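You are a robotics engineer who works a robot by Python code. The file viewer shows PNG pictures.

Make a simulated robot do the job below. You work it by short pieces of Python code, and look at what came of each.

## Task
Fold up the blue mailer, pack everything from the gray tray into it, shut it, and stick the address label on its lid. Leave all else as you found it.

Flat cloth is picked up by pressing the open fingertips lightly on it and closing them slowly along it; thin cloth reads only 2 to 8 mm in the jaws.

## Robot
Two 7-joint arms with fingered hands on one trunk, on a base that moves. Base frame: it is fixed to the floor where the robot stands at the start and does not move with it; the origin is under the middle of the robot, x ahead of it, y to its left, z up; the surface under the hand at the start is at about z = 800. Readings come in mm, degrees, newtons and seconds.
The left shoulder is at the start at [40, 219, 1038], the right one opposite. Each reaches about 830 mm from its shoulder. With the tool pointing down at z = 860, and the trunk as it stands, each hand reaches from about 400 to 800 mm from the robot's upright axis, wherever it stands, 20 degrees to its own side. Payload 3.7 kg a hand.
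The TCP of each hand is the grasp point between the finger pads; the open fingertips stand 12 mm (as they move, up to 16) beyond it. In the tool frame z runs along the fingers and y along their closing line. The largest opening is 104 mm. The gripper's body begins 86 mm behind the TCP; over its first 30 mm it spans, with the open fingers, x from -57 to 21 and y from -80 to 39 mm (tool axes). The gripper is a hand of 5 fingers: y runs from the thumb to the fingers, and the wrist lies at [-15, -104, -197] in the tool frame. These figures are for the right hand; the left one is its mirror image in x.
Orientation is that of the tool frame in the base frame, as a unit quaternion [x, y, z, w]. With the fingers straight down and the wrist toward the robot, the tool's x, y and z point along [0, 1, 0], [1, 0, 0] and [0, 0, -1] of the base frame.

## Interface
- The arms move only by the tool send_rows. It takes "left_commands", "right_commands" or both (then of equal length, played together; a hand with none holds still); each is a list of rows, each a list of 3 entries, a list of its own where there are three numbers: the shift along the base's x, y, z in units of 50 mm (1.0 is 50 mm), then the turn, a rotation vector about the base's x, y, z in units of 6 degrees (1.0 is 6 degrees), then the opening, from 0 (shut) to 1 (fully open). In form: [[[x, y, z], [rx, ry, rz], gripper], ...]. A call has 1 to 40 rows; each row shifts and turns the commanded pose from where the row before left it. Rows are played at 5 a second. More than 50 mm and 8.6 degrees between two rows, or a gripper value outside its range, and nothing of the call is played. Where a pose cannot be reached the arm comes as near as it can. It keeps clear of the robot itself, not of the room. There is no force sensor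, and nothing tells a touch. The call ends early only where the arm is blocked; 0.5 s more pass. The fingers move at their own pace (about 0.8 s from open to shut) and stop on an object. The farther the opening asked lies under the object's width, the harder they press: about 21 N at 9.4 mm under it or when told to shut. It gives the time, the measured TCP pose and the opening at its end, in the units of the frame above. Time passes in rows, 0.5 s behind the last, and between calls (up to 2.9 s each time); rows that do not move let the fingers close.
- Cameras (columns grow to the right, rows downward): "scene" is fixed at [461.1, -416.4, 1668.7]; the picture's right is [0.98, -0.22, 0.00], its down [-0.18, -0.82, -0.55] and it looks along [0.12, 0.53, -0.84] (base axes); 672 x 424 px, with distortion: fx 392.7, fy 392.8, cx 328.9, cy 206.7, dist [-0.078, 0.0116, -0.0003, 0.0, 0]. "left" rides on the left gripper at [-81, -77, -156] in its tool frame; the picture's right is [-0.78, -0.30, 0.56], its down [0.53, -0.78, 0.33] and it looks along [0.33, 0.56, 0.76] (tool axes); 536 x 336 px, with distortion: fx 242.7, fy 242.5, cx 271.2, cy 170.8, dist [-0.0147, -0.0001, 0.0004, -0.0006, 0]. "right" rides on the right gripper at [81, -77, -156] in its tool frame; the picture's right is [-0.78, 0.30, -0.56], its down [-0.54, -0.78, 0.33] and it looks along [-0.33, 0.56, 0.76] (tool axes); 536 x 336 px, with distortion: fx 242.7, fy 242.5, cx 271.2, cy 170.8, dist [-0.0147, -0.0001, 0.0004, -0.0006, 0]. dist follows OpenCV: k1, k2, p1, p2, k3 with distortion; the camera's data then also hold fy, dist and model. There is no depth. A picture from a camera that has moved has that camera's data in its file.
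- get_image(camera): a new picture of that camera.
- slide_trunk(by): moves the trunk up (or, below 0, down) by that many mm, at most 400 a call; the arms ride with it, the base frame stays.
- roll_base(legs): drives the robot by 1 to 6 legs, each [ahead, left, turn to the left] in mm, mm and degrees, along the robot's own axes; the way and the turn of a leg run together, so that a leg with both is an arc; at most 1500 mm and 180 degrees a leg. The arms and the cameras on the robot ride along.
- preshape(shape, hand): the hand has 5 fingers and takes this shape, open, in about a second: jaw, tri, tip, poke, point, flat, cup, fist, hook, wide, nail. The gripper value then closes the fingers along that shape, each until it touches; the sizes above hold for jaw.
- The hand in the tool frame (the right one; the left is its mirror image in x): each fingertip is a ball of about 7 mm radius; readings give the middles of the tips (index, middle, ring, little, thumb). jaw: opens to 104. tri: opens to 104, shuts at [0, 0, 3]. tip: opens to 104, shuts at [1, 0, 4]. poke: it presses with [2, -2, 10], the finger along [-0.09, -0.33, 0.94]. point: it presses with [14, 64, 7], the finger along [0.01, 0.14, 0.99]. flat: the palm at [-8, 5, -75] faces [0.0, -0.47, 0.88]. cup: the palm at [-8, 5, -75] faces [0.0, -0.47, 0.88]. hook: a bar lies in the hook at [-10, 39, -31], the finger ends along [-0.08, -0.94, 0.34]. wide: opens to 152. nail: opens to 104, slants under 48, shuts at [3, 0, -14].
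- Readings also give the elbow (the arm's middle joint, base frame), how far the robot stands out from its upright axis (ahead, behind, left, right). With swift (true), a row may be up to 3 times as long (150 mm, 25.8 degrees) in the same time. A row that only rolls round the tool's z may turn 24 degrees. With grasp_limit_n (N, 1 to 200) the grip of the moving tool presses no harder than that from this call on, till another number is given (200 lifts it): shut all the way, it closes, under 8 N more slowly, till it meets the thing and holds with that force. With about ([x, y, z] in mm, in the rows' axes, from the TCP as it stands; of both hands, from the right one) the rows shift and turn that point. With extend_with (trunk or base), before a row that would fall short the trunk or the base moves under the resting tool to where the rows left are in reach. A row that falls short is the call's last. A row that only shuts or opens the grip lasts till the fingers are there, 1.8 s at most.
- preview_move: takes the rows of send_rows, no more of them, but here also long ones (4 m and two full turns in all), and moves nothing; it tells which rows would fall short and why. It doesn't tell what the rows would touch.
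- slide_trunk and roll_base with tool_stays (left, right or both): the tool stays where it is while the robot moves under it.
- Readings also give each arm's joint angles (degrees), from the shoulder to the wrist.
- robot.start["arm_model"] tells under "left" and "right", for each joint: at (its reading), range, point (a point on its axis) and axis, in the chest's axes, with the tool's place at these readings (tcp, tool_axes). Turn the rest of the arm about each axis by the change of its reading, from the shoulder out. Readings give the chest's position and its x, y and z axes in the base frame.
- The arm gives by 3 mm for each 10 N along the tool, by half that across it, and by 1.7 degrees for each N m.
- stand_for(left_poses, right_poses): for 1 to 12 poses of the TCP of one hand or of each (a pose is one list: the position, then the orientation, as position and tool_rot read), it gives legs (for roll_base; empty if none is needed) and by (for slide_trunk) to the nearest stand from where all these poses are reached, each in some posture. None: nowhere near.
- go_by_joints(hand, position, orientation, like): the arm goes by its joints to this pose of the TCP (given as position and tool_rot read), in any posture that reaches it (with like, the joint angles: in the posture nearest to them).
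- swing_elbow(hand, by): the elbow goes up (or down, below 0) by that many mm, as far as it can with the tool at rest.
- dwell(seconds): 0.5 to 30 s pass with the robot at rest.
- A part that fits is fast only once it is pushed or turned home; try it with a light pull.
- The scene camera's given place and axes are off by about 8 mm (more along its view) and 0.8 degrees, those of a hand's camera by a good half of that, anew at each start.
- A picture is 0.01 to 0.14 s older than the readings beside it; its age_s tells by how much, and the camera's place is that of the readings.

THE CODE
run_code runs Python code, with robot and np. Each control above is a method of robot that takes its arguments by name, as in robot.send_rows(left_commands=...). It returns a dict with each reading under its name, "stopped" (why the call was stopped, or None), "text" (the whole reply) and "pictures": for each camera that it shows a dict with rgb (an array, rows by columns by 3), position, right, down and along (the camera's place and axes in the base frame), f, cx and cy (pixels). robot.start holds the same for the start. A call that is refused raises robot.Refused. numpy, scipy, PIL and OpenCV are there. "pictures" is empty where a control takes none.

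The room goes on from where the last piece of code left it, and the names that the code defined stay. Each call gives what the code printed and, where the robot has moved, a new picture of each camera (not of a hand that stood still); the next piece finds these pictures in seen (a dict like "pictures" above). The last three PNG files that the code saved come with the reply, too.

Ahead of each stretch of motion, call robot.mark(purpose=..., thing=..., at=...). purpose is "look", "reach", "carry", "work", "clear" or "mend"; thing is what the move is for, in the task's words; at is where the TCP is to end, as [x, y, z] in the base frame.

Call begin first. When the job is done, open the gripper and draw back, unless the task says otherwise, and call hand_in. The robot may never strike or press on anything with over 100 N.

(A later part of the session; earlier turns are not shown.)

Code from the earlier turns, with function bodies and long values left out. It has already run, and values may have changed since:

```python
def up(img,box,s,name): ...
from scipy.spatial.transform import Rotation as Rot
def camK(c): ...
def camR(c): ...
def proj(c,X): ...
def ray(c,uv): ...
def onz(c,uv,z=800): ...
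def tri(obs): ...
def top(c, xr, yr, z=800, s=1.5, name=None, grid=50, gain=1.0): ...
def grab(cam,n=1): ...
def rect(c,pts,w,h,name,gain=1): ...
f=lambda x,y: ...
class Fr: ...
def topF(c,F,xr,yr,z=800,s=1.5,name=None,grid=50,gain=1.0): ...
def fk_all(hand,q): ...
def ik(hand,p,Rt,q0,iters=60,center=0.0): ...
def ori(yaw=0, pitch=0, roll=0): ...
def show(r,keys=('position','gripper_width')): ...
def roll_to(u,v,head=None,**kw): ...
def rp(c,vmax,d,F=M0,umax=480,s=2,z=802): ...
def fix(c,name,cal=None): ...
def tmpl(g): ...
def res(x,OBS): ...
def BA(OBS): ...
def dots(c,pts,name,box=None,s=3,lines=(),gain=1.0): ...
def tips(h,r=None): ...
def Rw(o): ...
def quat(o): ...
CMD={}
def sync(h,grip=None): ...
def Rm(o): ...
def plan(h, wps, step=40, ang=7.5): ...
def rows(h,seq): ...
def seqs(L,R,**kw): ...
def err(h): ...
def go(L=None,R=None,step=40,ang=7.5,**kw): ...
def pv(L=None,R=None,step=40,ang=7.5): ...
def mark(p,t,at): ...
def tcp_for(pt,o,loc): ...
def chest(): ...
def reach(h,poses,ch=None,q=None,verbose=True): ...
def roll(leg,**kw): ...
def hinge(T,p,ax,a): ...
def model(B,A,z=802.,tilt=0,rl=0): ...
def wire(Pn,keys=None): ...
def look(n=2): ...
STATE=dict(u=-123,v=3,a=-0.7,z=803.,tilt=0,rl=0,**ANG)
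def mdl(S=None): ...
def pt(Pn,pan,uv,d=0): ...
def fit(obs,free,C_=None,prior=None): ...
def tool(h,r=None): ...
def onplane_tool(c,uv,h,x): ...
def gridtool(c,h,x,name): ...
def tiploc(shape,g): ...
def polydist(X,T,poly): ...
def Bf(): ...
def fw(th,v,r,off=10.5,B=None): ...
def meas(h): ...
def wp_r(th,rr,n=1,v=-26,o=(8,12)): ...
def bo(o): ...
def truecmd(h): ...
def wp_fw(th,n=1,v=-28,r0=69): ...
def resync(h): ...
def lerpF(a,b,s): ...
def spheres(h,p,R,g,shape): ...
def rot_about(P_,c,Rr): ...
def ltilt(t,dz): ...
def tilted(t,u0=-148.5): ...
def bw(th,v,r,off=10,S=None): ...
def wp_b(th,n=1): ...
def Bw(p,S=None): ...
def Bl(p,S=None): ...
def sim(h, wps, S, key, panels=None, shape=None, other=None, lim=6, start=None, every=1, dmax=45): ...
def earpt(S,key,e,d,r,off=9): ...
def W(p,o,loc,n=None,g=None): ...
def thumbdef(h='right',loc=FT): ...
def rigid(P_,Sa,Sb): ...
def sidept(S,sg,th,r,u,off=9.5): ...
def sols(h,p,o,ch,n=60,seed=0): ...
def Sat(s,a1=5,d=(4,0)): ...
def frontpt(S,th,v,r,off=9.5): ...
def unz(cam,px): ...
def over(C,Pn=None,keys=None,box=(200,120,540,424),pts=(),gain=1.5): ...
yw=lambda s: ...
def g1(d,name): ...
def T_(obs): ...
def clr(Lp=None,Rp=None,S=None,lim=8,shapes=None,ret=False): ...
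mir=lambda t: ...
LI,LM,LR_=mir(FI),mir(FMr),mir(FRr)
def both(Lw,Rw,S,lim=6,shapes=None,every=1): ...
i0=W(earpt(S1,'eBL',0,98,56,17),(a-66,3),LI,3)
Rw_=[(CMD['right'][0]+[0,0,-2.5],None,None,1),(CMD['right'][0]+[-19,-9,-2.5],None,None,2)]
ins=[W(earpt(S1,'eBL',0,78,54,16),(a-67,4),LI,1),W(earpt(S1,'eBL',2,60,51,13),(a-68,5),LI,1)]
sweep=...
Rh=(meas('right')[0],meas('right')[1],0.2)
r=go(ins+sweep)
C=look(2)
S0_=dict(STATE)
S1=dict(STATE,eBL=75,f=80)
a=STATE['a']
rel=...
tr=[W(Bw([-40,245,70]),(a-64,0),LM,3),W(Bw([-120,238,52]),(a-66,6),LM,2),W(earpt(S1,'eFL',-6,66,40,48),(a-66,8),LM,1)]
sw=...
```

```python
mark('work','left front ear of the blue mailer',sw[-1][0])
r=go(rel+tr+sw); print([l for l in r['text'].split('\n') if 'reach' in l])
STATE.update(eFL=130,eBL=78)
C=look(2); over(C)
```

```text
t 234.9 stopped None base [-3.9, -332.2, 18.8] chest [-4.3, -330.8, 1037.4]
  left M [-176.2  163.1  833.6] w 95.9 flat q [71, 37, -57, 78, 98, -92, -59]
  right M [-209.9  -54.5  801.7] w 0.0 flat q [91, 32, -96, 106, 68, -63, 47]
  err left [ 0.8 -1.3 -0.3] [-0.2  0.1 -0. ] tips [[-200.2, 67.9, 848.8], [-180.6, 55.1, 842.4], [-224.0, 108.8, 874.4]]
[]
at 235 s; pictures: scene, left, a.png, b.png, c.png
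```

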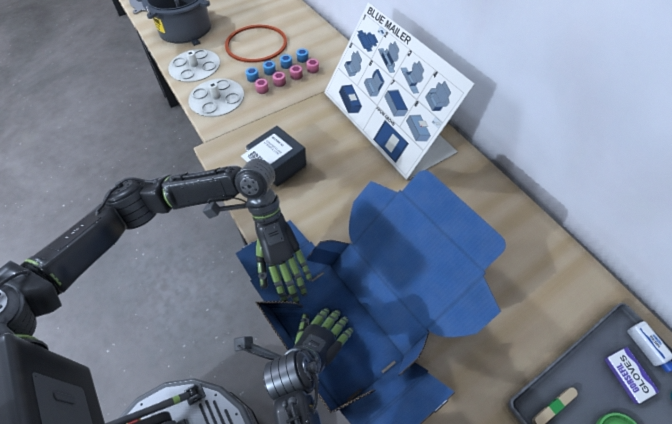

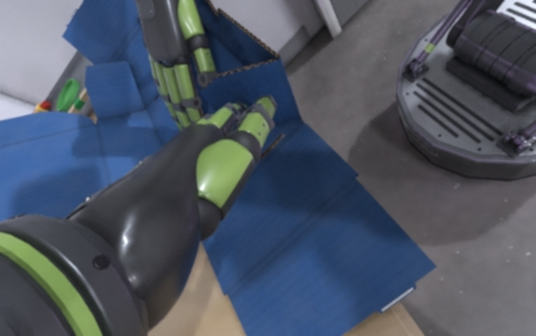

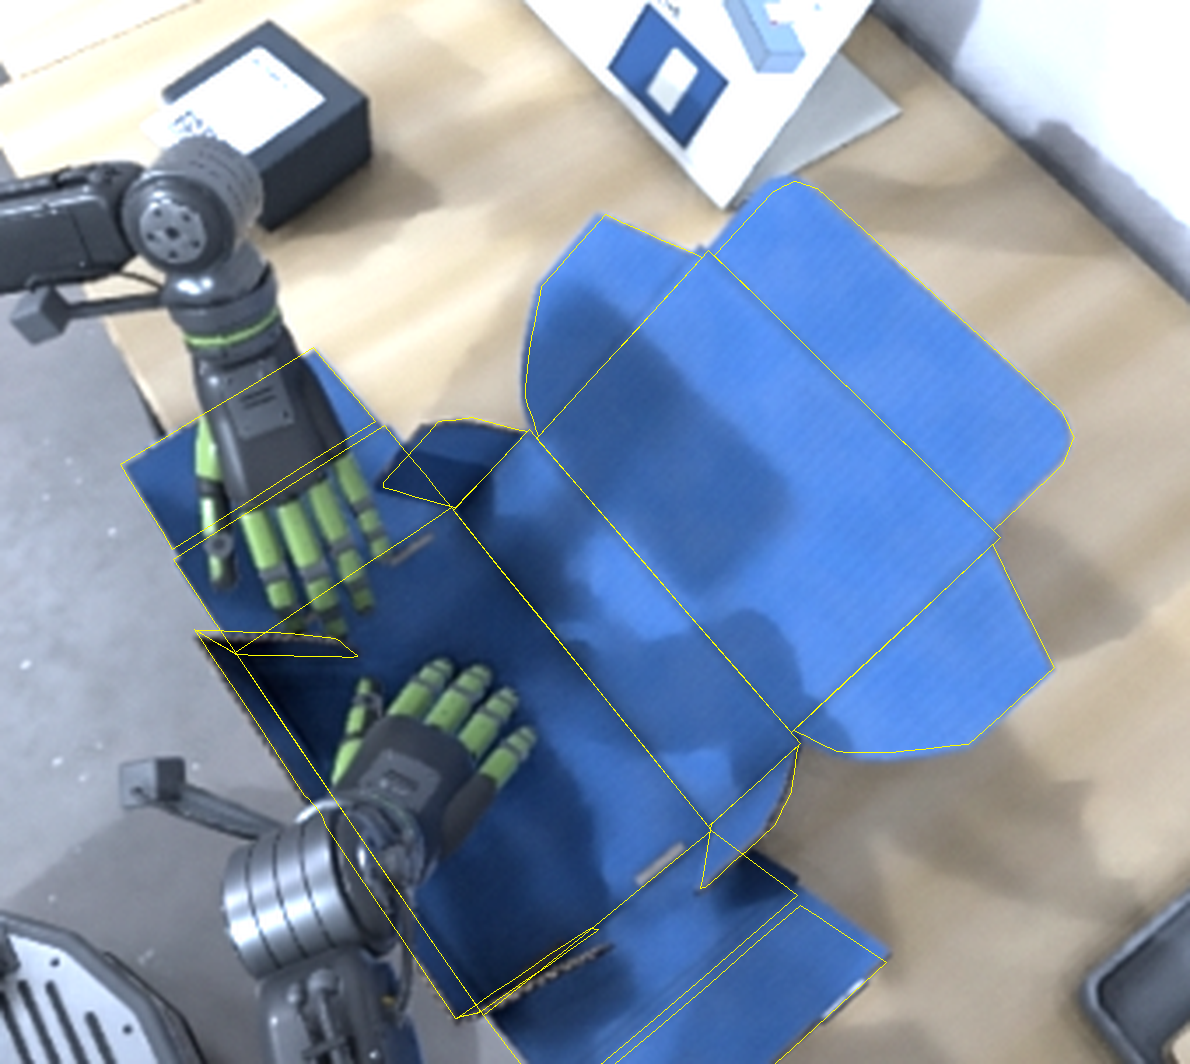

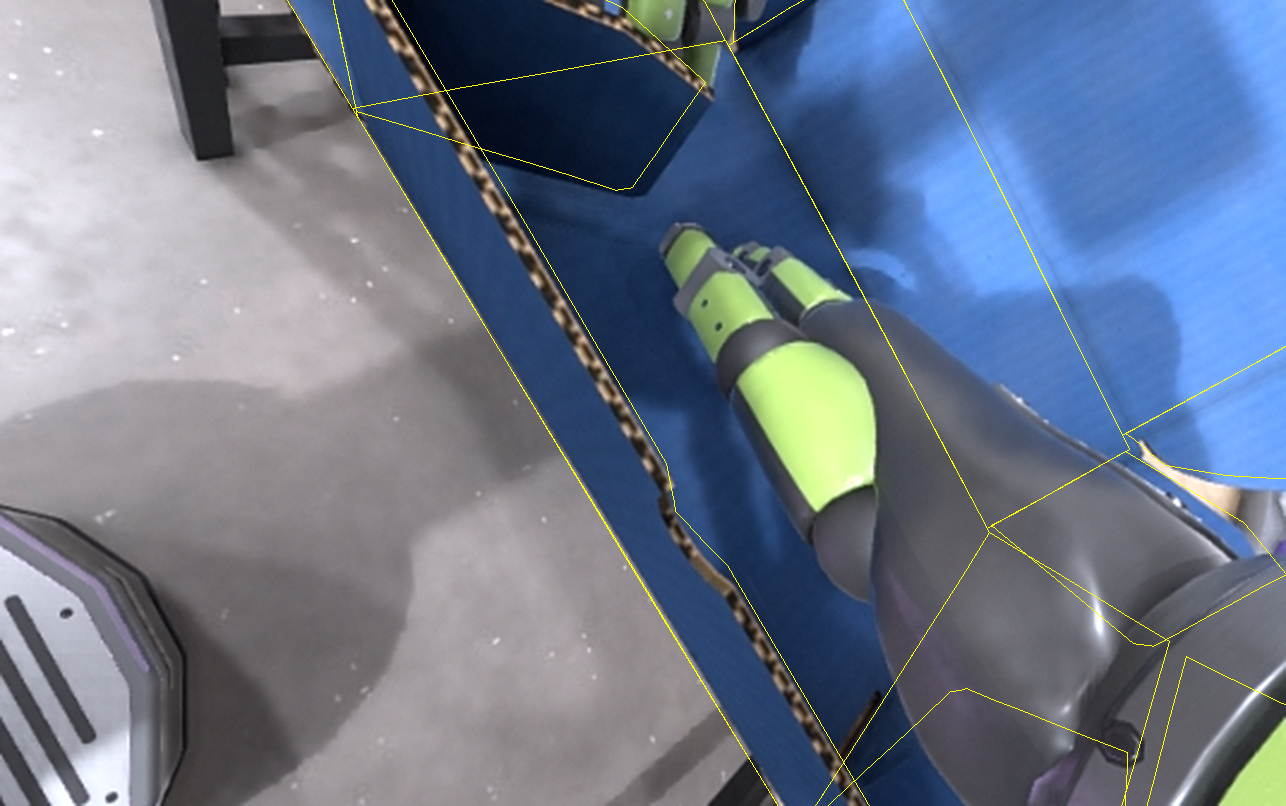

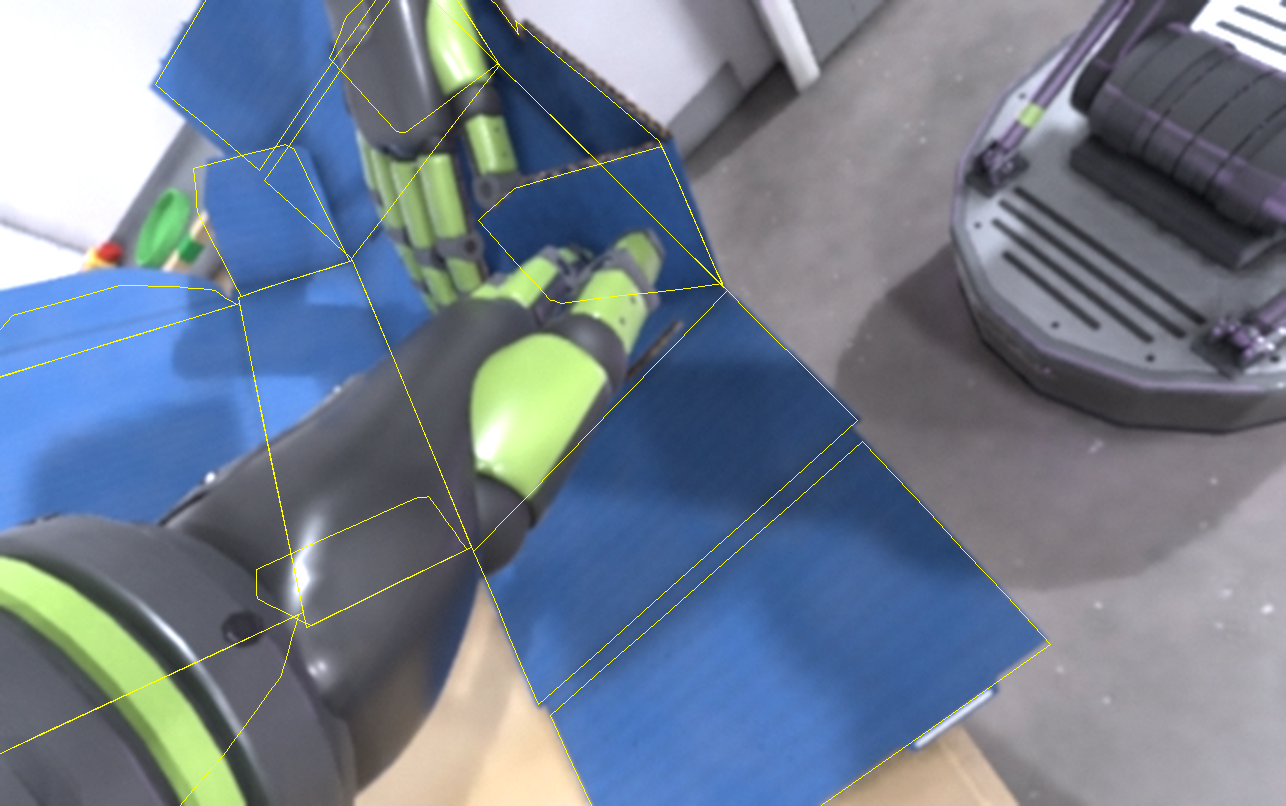

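```python
STATE.update(f=76); S2=dict(STATE); a=STATE['a']; S3=dict(STATE,eFL=70)
rel=[W(earpt(S2,'eFL',105,64,32,11),(a-92,-2),LM,1),W(earpt(S2,'eFL',80,62,34,14),(a-84,1),LM,1),W(earpt(S2,'eFL',58,66,38,24),(a-76,5),LM,1)]
vv=Bw([-62,238,0])[1]
dn=[W(Bw([-104,244,30]),(a-62,16),LM,3),W(Bw([-108,240,-18]),(a-52,28),LM,2),W([-224,vv,781],(a-48,33),LM,1)]
up_=[W(sidept(STATE,1,th,r,u),(a-y,p),LM,1) for th,r,u,y,p in ((1,105,-63,48,33),(11,105,-61,50,32),(22,105,-54,58,29),(33,105,-49,66,26),(44,104,-46,74,23),(55,103,-44,81,20),(66,101,-43,87,17),(77,99,-43,91,14),(87,97,-43,93,11))]
sim('left',dn+up_,S3,'sL',['sL','iL'],other=Rh,start=(rel[-1][0],rel[-1][1],0.2),lim=9)
pv(rel+dn+up_)
_=reach('left',[(w[0],w[1]) for w in (rel+dn+up_)[2::2]])
```

```text
0 sL 0 sL middle d34 [-69, 203, 42] | 
1 sL 0 iL middle d29 [-86, 223, 36] | 
2 sL 0 iL ring d25 [-90, 264, 31] | 
3 sL 0 iL little d5 [-87, 295, 10] | 
4 sL 0 iL little d14 [-95, 295, -18] | 
5 sL 4 iL ringP d1 [-83, 288, -13] | l:table 7 ring
6 sL 9 iL ringP d2 [-81, 287, -14] | l:table 6 ring
7 sL 16 iL middle d0 [-84, 267, -11] | l:table 7 ring
8 sL 22 iL middleP d2 [-82, 276, -14] | 
9 sL 26 iL middleP d2 [-76, 278, -14] | 
10 sL 30 iL middleP d1 [-70, 280, -13] | 
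11 sL 34 iL middleP d1 [-65, 282, -13] | 
12 sL 39 iL middle d1 [-47, 234, -11] | 
13 sL 44 iL middle d0 [-46, 234, -11] | 
14 sL 56 iL middle d2 [-44, 233, -12] | 
15 sL 67 iL middle d1 [-43, 231, -12] | 
16 sL 78 iL middle d1 [-43, 229, -12] | l:eFL middle8
17 sL 88 iL middle d1 [-43, 227, -11] | l:eFL middle7
24 every row is in reach
left fingertips at the last pose, as now bent (base frame): [[399.0, -59.0, 899.0], [424.0, -61.0, 897.0], [442.0, -45.0, 899.0], [454.0, -15.0, 907.0], [357.0, -28.0, 914.0]]
left [-252, 242, 821] (-71.7, 5) [51, 67, -47, 105, 105, -68, -43] ok 0 0 elb [-531, 498, 962] wr [-276, 361, 1008]
left [-333, 252, 717] (-47.7, 28) [-42, 78, 5, 121, 151, -14, -96] ok 0 0 elb [-675, 524, 978] wr [-446, 399, 842]
left [-287, 244, 719] (-43.7, 33) [-22, 64, -5, 116, 119, -19, -69] ok 0 0 elb [-680, 498, 901] wr [-418, 389, 827]
left [-272, 255, 763] (-53.7, 29) [-10, 62, 1, 112, 112, -42, -58] ok 0 0 elb [-653, 493, 888] wr [-370, 414, 884]
left [-246, 256, 807] (-69.7, 23) [19, 58, -11, 100, 111, -69, -58] ok 0 0 elb [-572, 480, 883] wr [-292, 423, 947]
left [-222, 237, 839] (-82.7, 17) [42, 51, -24, 89, 108, -85, -59] ok 0 0 elb [-497, 455, 899] wr [-227, 396, 997]
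left [-209, 209, 858] (-88.7, 11) [55, 47, -35, 87, 106, -90, -57] ok 0 0 elb [-456, 437, 923] wr [-197, 350, 1031]
at 235 s; pictures: scene
```

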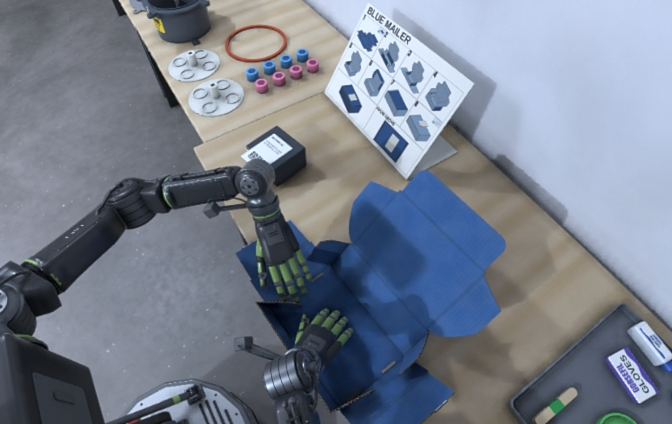

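```python
dn=[W(Bw([-108,240,30]),(a-66,16),LM,3),W(Bw([-114,234,-20]),(a-61,27),LM,2),W([-232,vv-6,778],(a-60,31),LM,1)]
up_=[W(sidept(STATE,1,th,r,u),(a-y,p),LM,1) for th,r,u,y,p in ((-2,101,-70,60,31),(9,102,-68,61,31),(21,103,-56,65,29),(33,104,-49,70,26),(44,104,-46,76,23),(55,103,-44,82,20),(66,101,-43,87,17),(77,99,-43,91,14),(87,97,-43,93,11))]
sim('left',dn+up_[:5],S3,'sL',['sL','iL'],other=Rh,start=(rel[-1][0],rel[-1][1],0.2),lim=9)
pv(rel+dn+up_[:5])
mark('work','left side wall of the blue mailer',up_[4][0])
r=go(rel+dn+up_[:5]); print([l for l in r['text'].split('\n') if 'reach' in l])
STATE.update(sL=42,iL=6,eFL=72)
C=look(2); over(C)
```

```text
0 sL 0 sL middle d34 [-71, 202, 42] | 
1 sL 0 iL middle d29 [-89, 221, 36] | 
2 sL 0 iL ring d26 [-93, 259, 31] | 
3 sL 0 iL little d4 [-87, 288, 9] | 
4 sL 0 iL little d12 [-96, 291, -15] | 
5 sL 4 iL ringP d2 [-80, 285, -14] | l:table 6 little
6 sL 8 iL ringP d2 [-77, 284, -14] | l:table 3 little
7 sL 15 iL middle d2 [-85, 268, -13] | l:table 2 little
8 sL 25 iL middleP d2 [-73, 279, -14] | 
9 sL 34 iL middleP d2 [-62, 282, -14] | 
10 sL 44 iL middle d0 [-46, 234, -11] | 
17 every row is in reach
left fingertips at the last pose, as now bent (base frame): [[369.0, -6.0, 866.0], [394.0, 0.0, 866.0], [406.0, 20.0, 867.0], [408.0, 53.0, 869.0], [319.0, 13.0, 871.0]]
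t 239.7 stopped None base [-3.9, -332.2, 18.8] chest [-5.2, -331.3, 1036.0]
  left M [-241.4  256.   805.7] w 95.9 flat q [20, 51, -5, 98, 105, -78, -57]
  right M [-209.9  -54.4  801.7] w 0.0 flat q [91, 32, -96, 106, 68, -63, 47]
  err left [ 1.4 -1.2 -0.8] [ 0.1  0.  -0.1] tips [[-227.4, 178.1, 865.8], [-202.8, 174.0, 862.4], [-269.1, 211.8, 870.4]]
[]
at 240 s; pictures: scene, left, a.png, b.png, c.png
```

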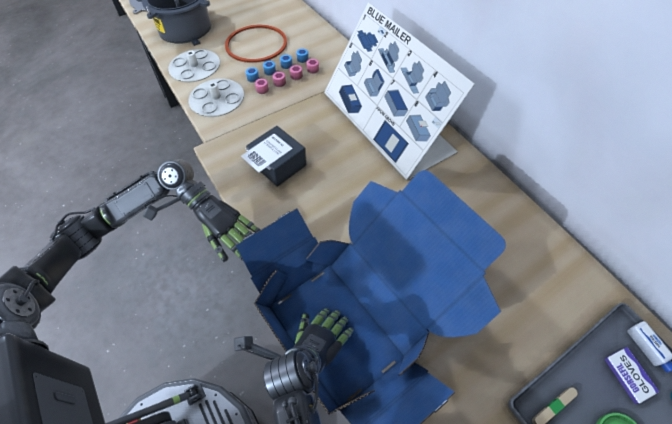

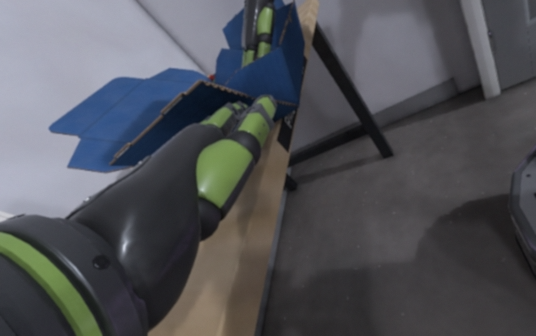

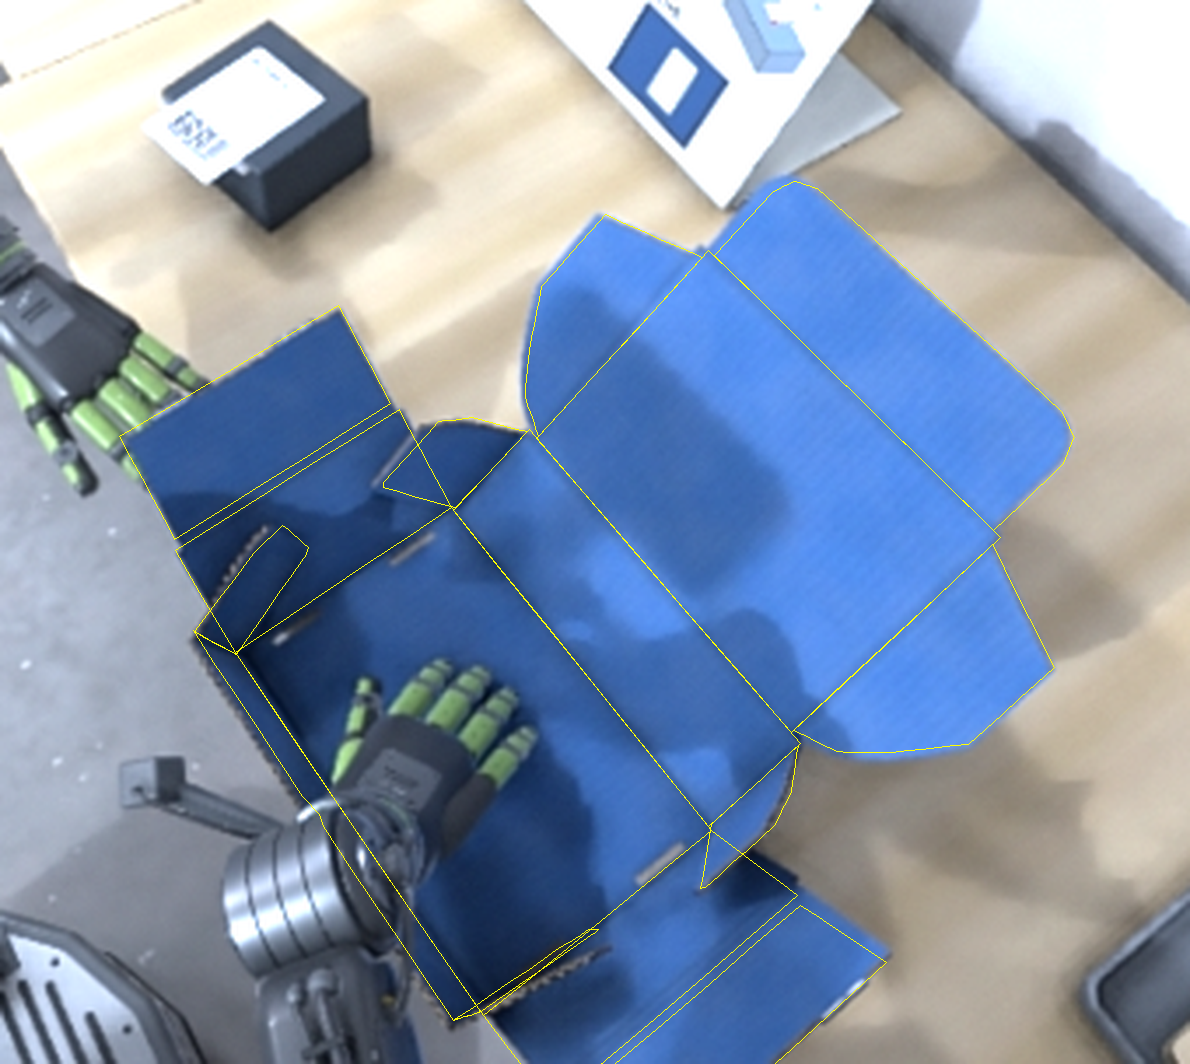

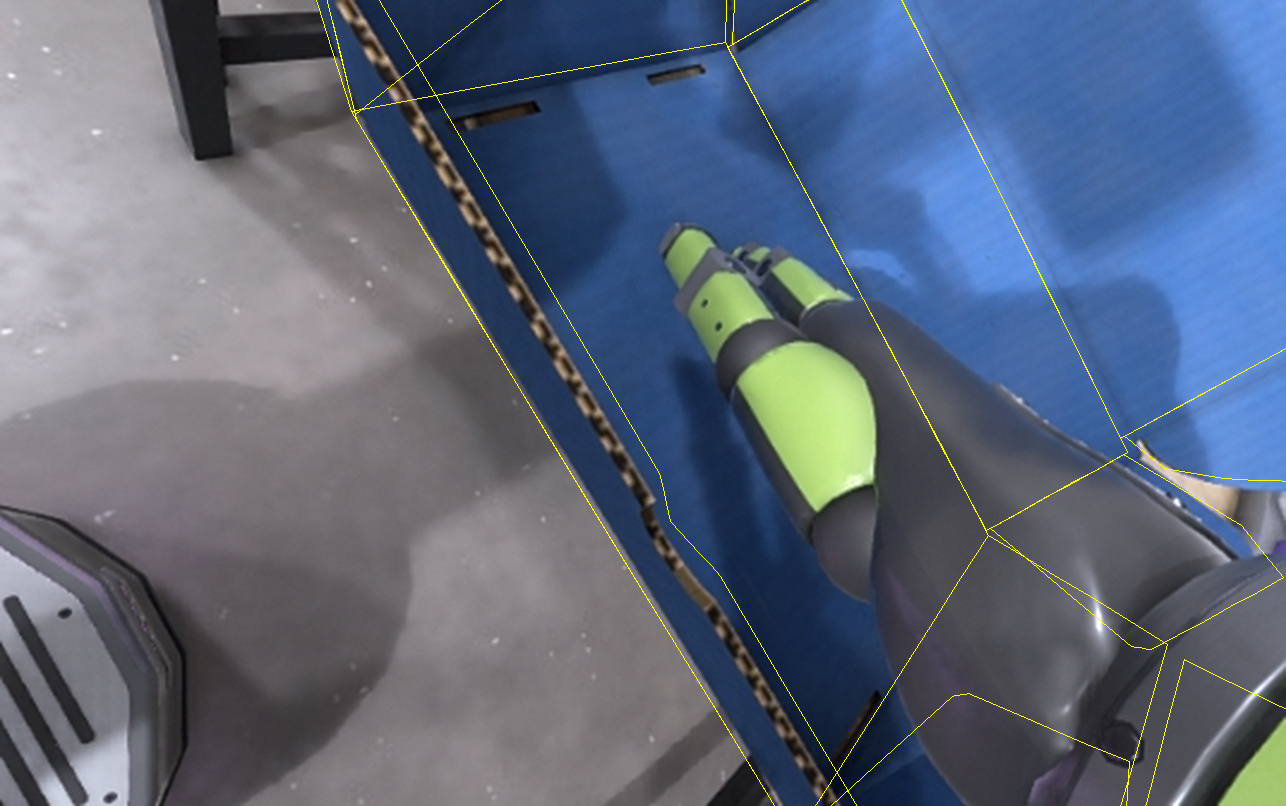

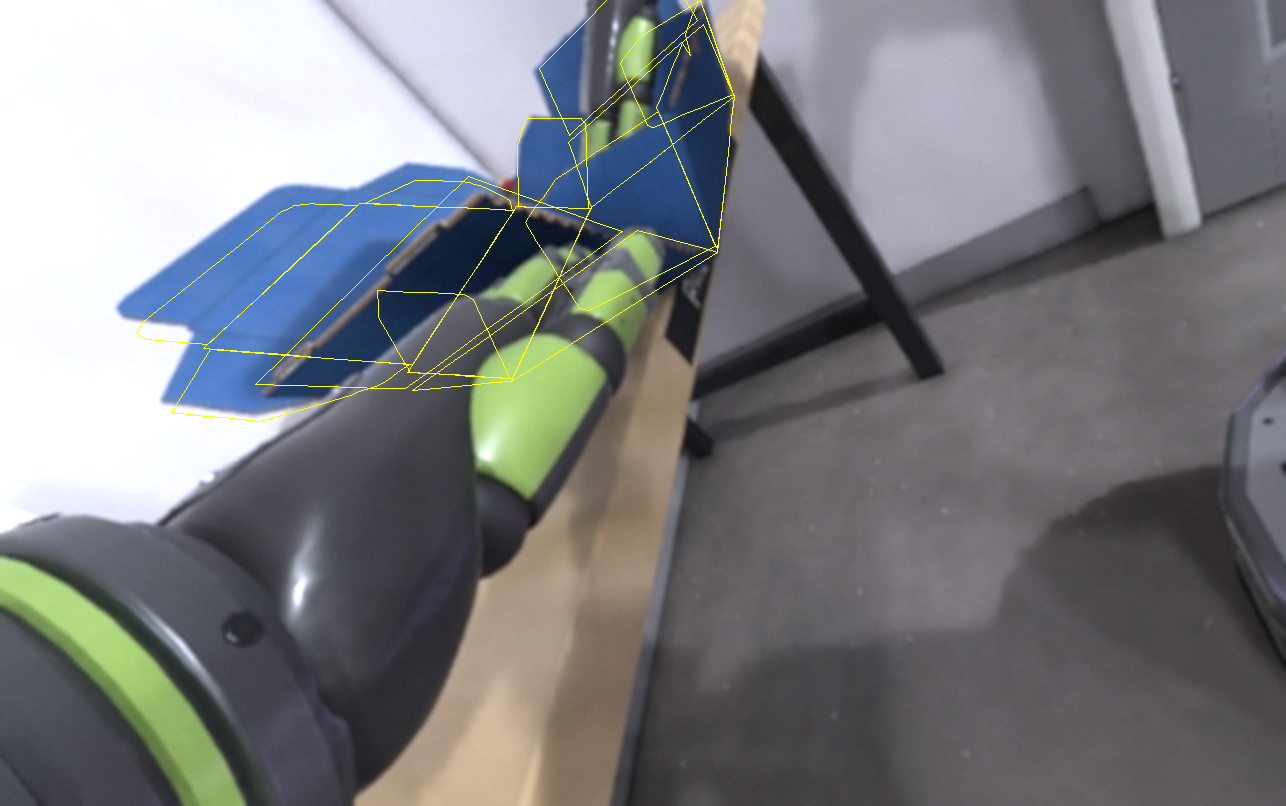

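```python
mark('work','left side wall of the blue mailer',up_[-1][0])
r=go(up_[5:]); print([l for l in r['text'].split('\n') if 'reach' in l])
STATE.update(sL=85,iL=6,eFL=87,eBL=85,f=73)
C=look(2); over(C)
```

```text
t 241.0 stopped None base [-3.9, -332.2, 18.8] chest [-5.0, -331.6, 1036.0]
  left M [-208.5  208.8  856.5] w 95.9 flat q [51, 41, -24, 86, 99, -97, -55]
  right M [-210.3  -54.6  801.4] w 0.0 flat q [91, 32, -96, 106, 68, -63, 47]
  err left [ 0.7 -0.2 -1.1] [ 0.  -0.  -0.2] tips [[-217.8, 119.5, 899.1], [-195.4, 108.2, 894.7], [-247.7, 162.0, 912.9]]
[]
at 241 s; pictures: scene, left, a.png, b.png, c.png
```

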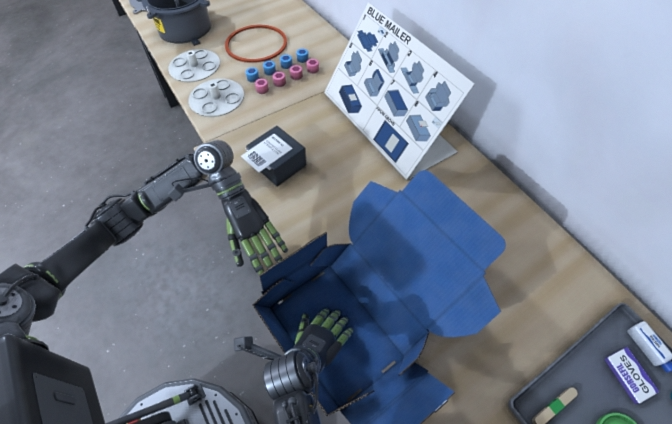

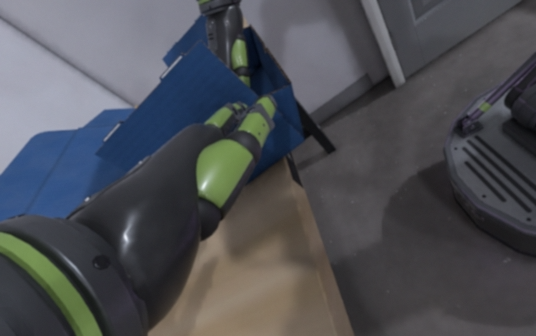

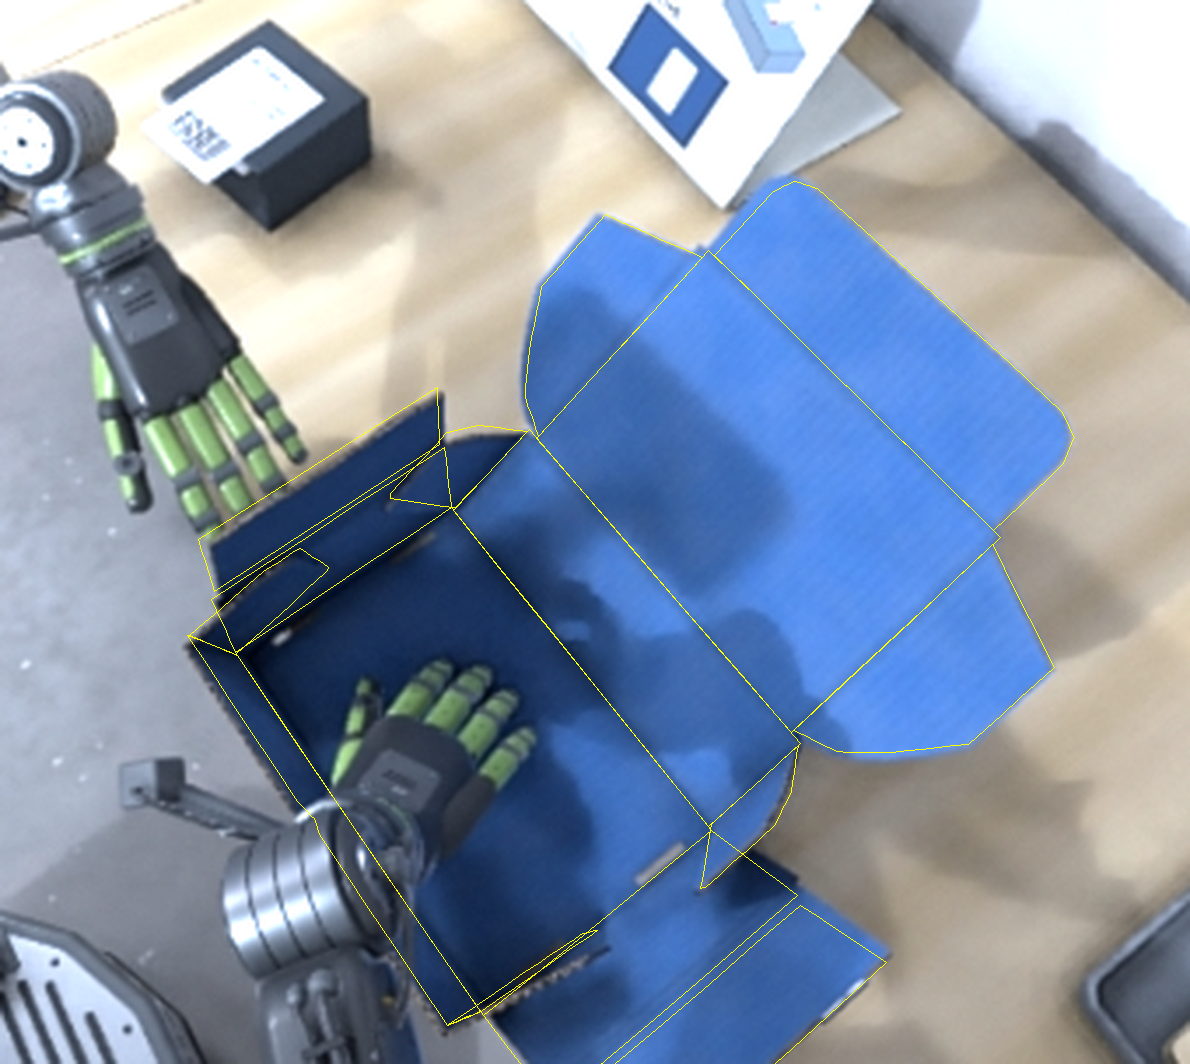

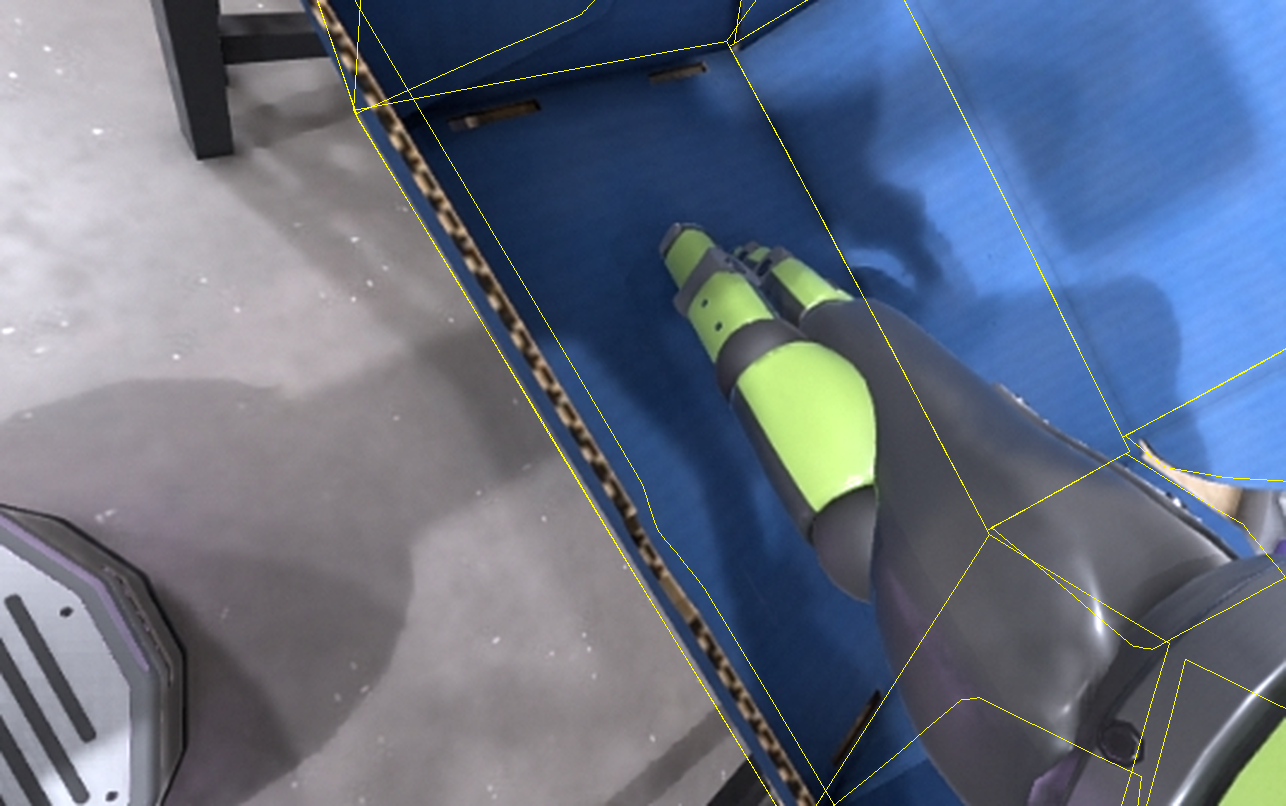

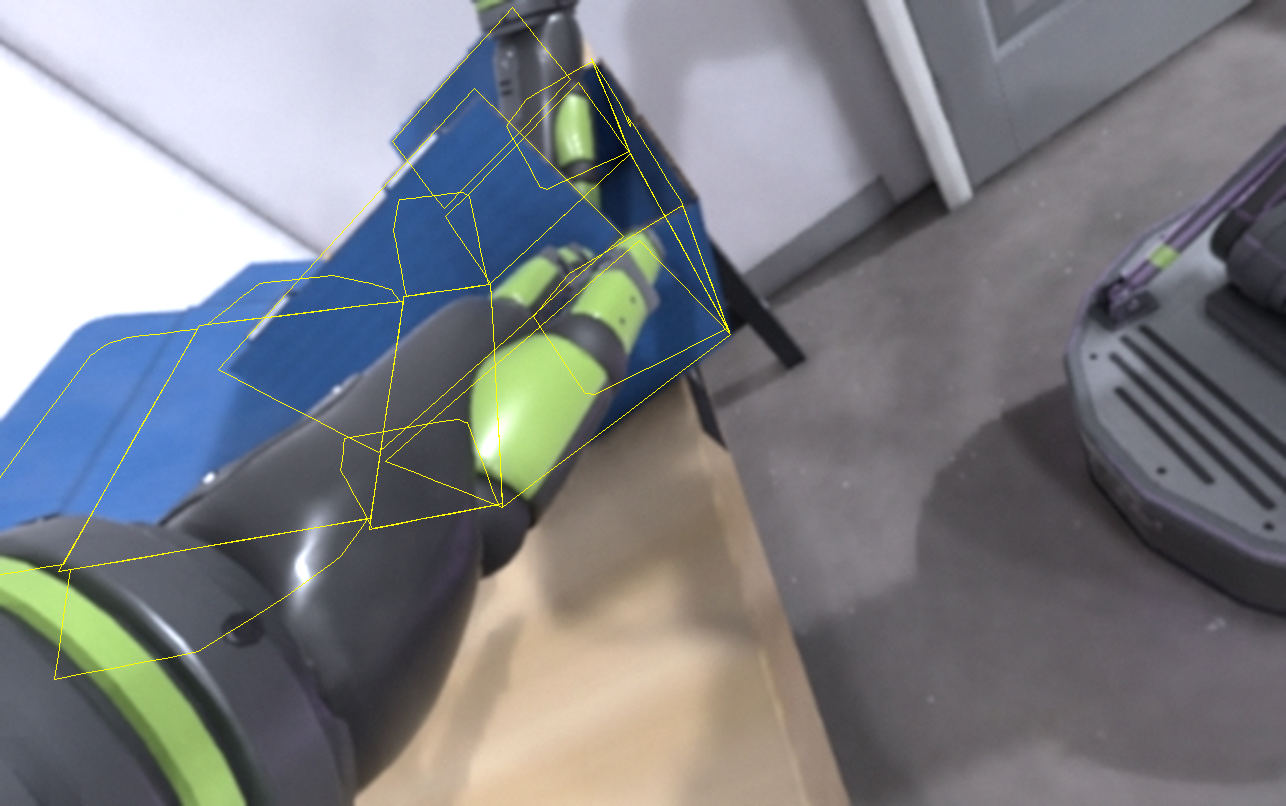

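```python
a=STATE['a']; c0,_=chest()
S1=dict(STATE,sL=46,iL=8,eBL=80,b=38,f=70)
def lean(yaw,pitch,ln,S=None):  # hand at yaw/pitch (relative to the blank), its top leaning toward the robot by ln
    a_=(S or STATE)['a']
    return (Rot.from_euler('z',a_,degrees=True)*Rot.from_euler('y',-ln,degrees=True)).as_matrix()@ori(yaw,pitch)
P0=earpt(S1,'eBL',82,62,46,1.5); S2=dict(S1,b=89,eBL=90); P1=earpt(S2,'eBL',90,62,46,1.5)
print(Bl(P0).round(),Bl(P1).round())
for du in (60,90):
    print(du); _=reach('left',[(P0,lean(-90,5,0)),(P1,lean(-90,5,15))],ch=c0+[du,0,0])
    _=reach('right',[(CMD['right'][0],CMD['right'][1]),(Bw([0,-235,70]),(a+85,42)),(Bw([0,-150,95]),(a+88,42)),(Bw([0,-110,75]),(a+90,15)),(Bw([0,-128,40]),(a+90,0))],ch=c0+[du,0,0])
clr((P0,lean(-90,5,0),0.45),Rh,S1,10,{'left':'jaw'}); clr((P1,lean(-90,5,15),0.0),Rh,S2,10,{'left':'jaw'})
```

```text
[ 84. 139.  77.] [ 24. 130.  47.]
60
left [-69, 111, 879]  [71, 26, -44, 68, 92, -90, -51] ok 0 0 elb [-312, 340, 954] wr [-63, 233, 1066]
left [-128, 98, 850]  [60, 40, -48, 101, 86, -73, -43] ok 0 0 elb [-365, 405, 922] wr [-171, 216, 1034]
right [-216, -57, 793]  [85, 35, -91, 118, 64, -73, 54] ok 0 0 elb [-321, -392, 1014] wr [-263, -104, 1006]
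right [-124, -268, 872] (89.3, 42) [59, 51, -49, 60, 145, -89, -86] ok 0 0 elb [-405, -464, 939] wr [-112, -478, 949]
right [-131, -184, 898] (92.3, 42) [53, 43, -34, 73, 132, -85, -72] ok 0 0 elb [-389, -433, 904] wr [-107, -392, 974]
right [-134, -144, 878] (94.3, 15) [64, 39, -45, 82, 109, -86, -57] ok 0 0 elb [-354, -413, 936] wr [-107, -294, 1041]
right [-132, -162, 842] (94.3, 0) [68, 39, -54, 83, 101, -88, -54] ok 0 0 elb [-348, -413, 953] wr [-110, -265, 1040]
90
left [-69, 111, 879]  [67, 30, -44, 78, 93, -89, -46] ok 0 0 elb [-296, 361, 942] wr [-63, 233, 1066]
left [-128, 98, 850]  [58, 43, -48, 108, 85, -72, -38] ok 0 0 elb [-349, 419, 921] wr [-171, 216, 1034]
right [-216, -57, 793]  [85, 36, -91, 124, 63, -75, 59] ok 0 0 elb [-294, -396, 1015] wr [-263, -104, 1006]
right [-124, -268, 872] (89.3, 42) [56, 59, -52, 70, 150, -84, -87] ok 0 0 elb [-405, -488, 947] wr [-112, -478, 949]
right [-131, -184, 898] (92.3, 42) [49, 49, -36, 82, 136, -80, -72] ok 0 0 elb [-386, -456, 906] wr [-107, -392, 974]
right [-134, -144, 878] (94.3, 15) [62, 43, -45, 90, 111, -83, -53] ok 0 0 elb [-343, -433, 934] wr [-107, -294, 1041]
right [-132, -162, 842] (94.3, 0) [67, 43, -54, 92, 102, -85, -50] ok 0 0 elb [-334, -431, 951] wr [-110, -265, 1040]
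LR 100 index/middle | r:table -4 middle | r:base index-0,middle-6,ring-1 | r:f thenar9
LR 69 middleP/indexP | l:eBL index-2,middle-2,ring-1,little-0,thumbP7,thumb-1 | r:table -4 middle | r:base index-0,middle-6,ring-1 | r:f thenar9
at 241 s; pictures: none, as the robot has not moved
```

```python
_=reach('left',[(P0+[0,0,50],lean(-90,3,12)),(P0,lean(-90,3,12)),(P1,lean(-90,3,18))])
_=reach('right',[(Bw([0,-225,75]),(a+78,36)),(Bw([0,-160,95]),(a+84,42)),(Bw([0,-110,75]),(a+90,15)),(Bw([0,-128,40]),(a+90,0))])
_=reach('left',[(Bw([0,225,75]),(a-78,36)),(Bw([0,160,95]),(a-84,42)),(Bw([0,128,40]),(a-90,0))])
```

```text
left [-69, 111, 929]  [79, 22, -45, 58, 86, -87, -60] ok 0 0 elb [-352, 315, 995] wr [-102, 223, 1119]
left [-69, 111, 879]  [75, 24, -48, 60, 87, -81, -62] ok 0 0 elb [-360, 325, 972] wr [-102, 223, 1069]
left [-128, 98, 850]  [65, 35, -51, 87, 84, -72, -50] ok 0 0 elb [-398, 378, 935] wr [-181, 209, 1036]
right [-125, -258, 878] (82.3, 36) [67, 44, -51, 51, 136, -85, -82] ok 0 0 elb [-429, -437, 955] wr [-137, -459, 976]
right [-130, -194, 898] (88.3, 42) [61, 34, -34, 53, 126, -89, -77] ok 0 0 elb [-410, -398, 923] wr [-121, -404, 974]
right [-134, -144, 878] (94.3, 15) [71, 28, -45, 60, 106, -91, -67] ok 0 0 elb [-379, -366, 955] wr [-107, -294, 1041]
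right [-132, -162, 842] (94.3, 0) [73, 29, -54, 62, 98, -91, -64] ok 0 0 elb [-375, -366, 967] wr [-110, -265, 1040]
left [-159, 190, 878] (-73.7, 36) [41, 39, -15, 82, 108, -77, -58] ok 0 0 elb [-471, 409, 863] wr [-201, 387, 976]
left [-154, 126, 898] (-79.7, 42) [45, 31, -17, 80, 109, -77, -59] ok 0 0 elb [-442, 370, 855] wr [-177, 334, 974]
left [-152, 94, 842] (-85.7, 0) [67, 27, -48, 76, 88, -87, -45] ok 0 0 elb [-378, 343, 936] wr [-144, 199, 1040]
at 241 s; pictures: none, as the robot has not moved
```

```python
oP=lean(-90,3,12)
lw=[W(sidept(STATE,1,74,106,-43),(a-92,10),LM,1),W(sidept(STATE,1,62,122,-43),(a-91,9),LM,1),W(sidept(STATE,1,52,145,-42),(a-90,7),LM,1),W(Bw([-35,250,140]),(a-90,5),LM,1),(P0+[-25,45,95],oP,0.5)]
both(lw,None,S1,lim=8,every=2)
pv(lw)
mark('reach','left rear ear of the blue mailer',P0)
go(lw)
r=robot.preshape(shape='jaw',hand='left'); show(r); CMD['left'][2]=1.0
STATE.update(S1)
C=look(2); over(C)
```

```text
0 LR 126 middle/thumb | l:iL indexP0,thumb1 | r:table -8 middle | r:base index-7,middle-8,ring-6,little4 | r:f thenar4
2 LR 182 middle/thumb | l:iL index-0,middle-6,ring-0 | r:table -8 middle | r:base index-7,middle-8,ring-6,little4 | r:f thenar4
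4 LR 197 index/cam | r:table -8 middle | r:base index-7,middle-8,ring-6,little4 | r:f thenar4
6 LR 173 index/cam | r:table -8 middle | r:base index-7,middle-8,ring-6,little4 | r:f thenar4
8 LR 158 index/palm | r:table -8 middle | r:base index-7,middle-8,ring-6,little4 | r:f thenar4
10 every row is in reach
left fingertips at the last pose, as now bent (base frame): [[526.0, -76.0, 999.0], [552.0, -76.0, 1000.0], [567.0, -60.0, 1009.0], [576.0, -32.0, 1024.0], [481.0, -51.0, 1014.0]]
t 243.7 stopped None base [-3.9, -332.2, 18.8] chest [-4.5, -332.6, 1037.6]
  left M [-95.4 155.8 970.9] w 95.9 flat q [80, 28, -39, 65, 87, -95, -57]
  right M [-210.3  -54.7  801.3] w 0.0 flat q [91, 32, -96, 106, 68, -63, 47]
  err left [-1.8 -0.3 -3.1] [-0.1  0.2 -0.1] tips [[-105.4, 60.6, 998.0], [-81.7, 52.3, 997.4], [-140.8, 99.0, 1011.2]]
t 244.6 stopped None base [-3.9, -332.2, 18.8] chest [-4.4, -332.7, 1037.6]
  left M [-95.5 155.7 970.6] w 100.2 jaw q [80, 28, -39, 65, 87, -95, -57]
  right M [-210.3  -54.7  801.3] w 0.0 flat q [91, 32, -96, 106, 68, -63, 47]
at 245 s; pictures: scene, left, a.png, b.png, c.png
```

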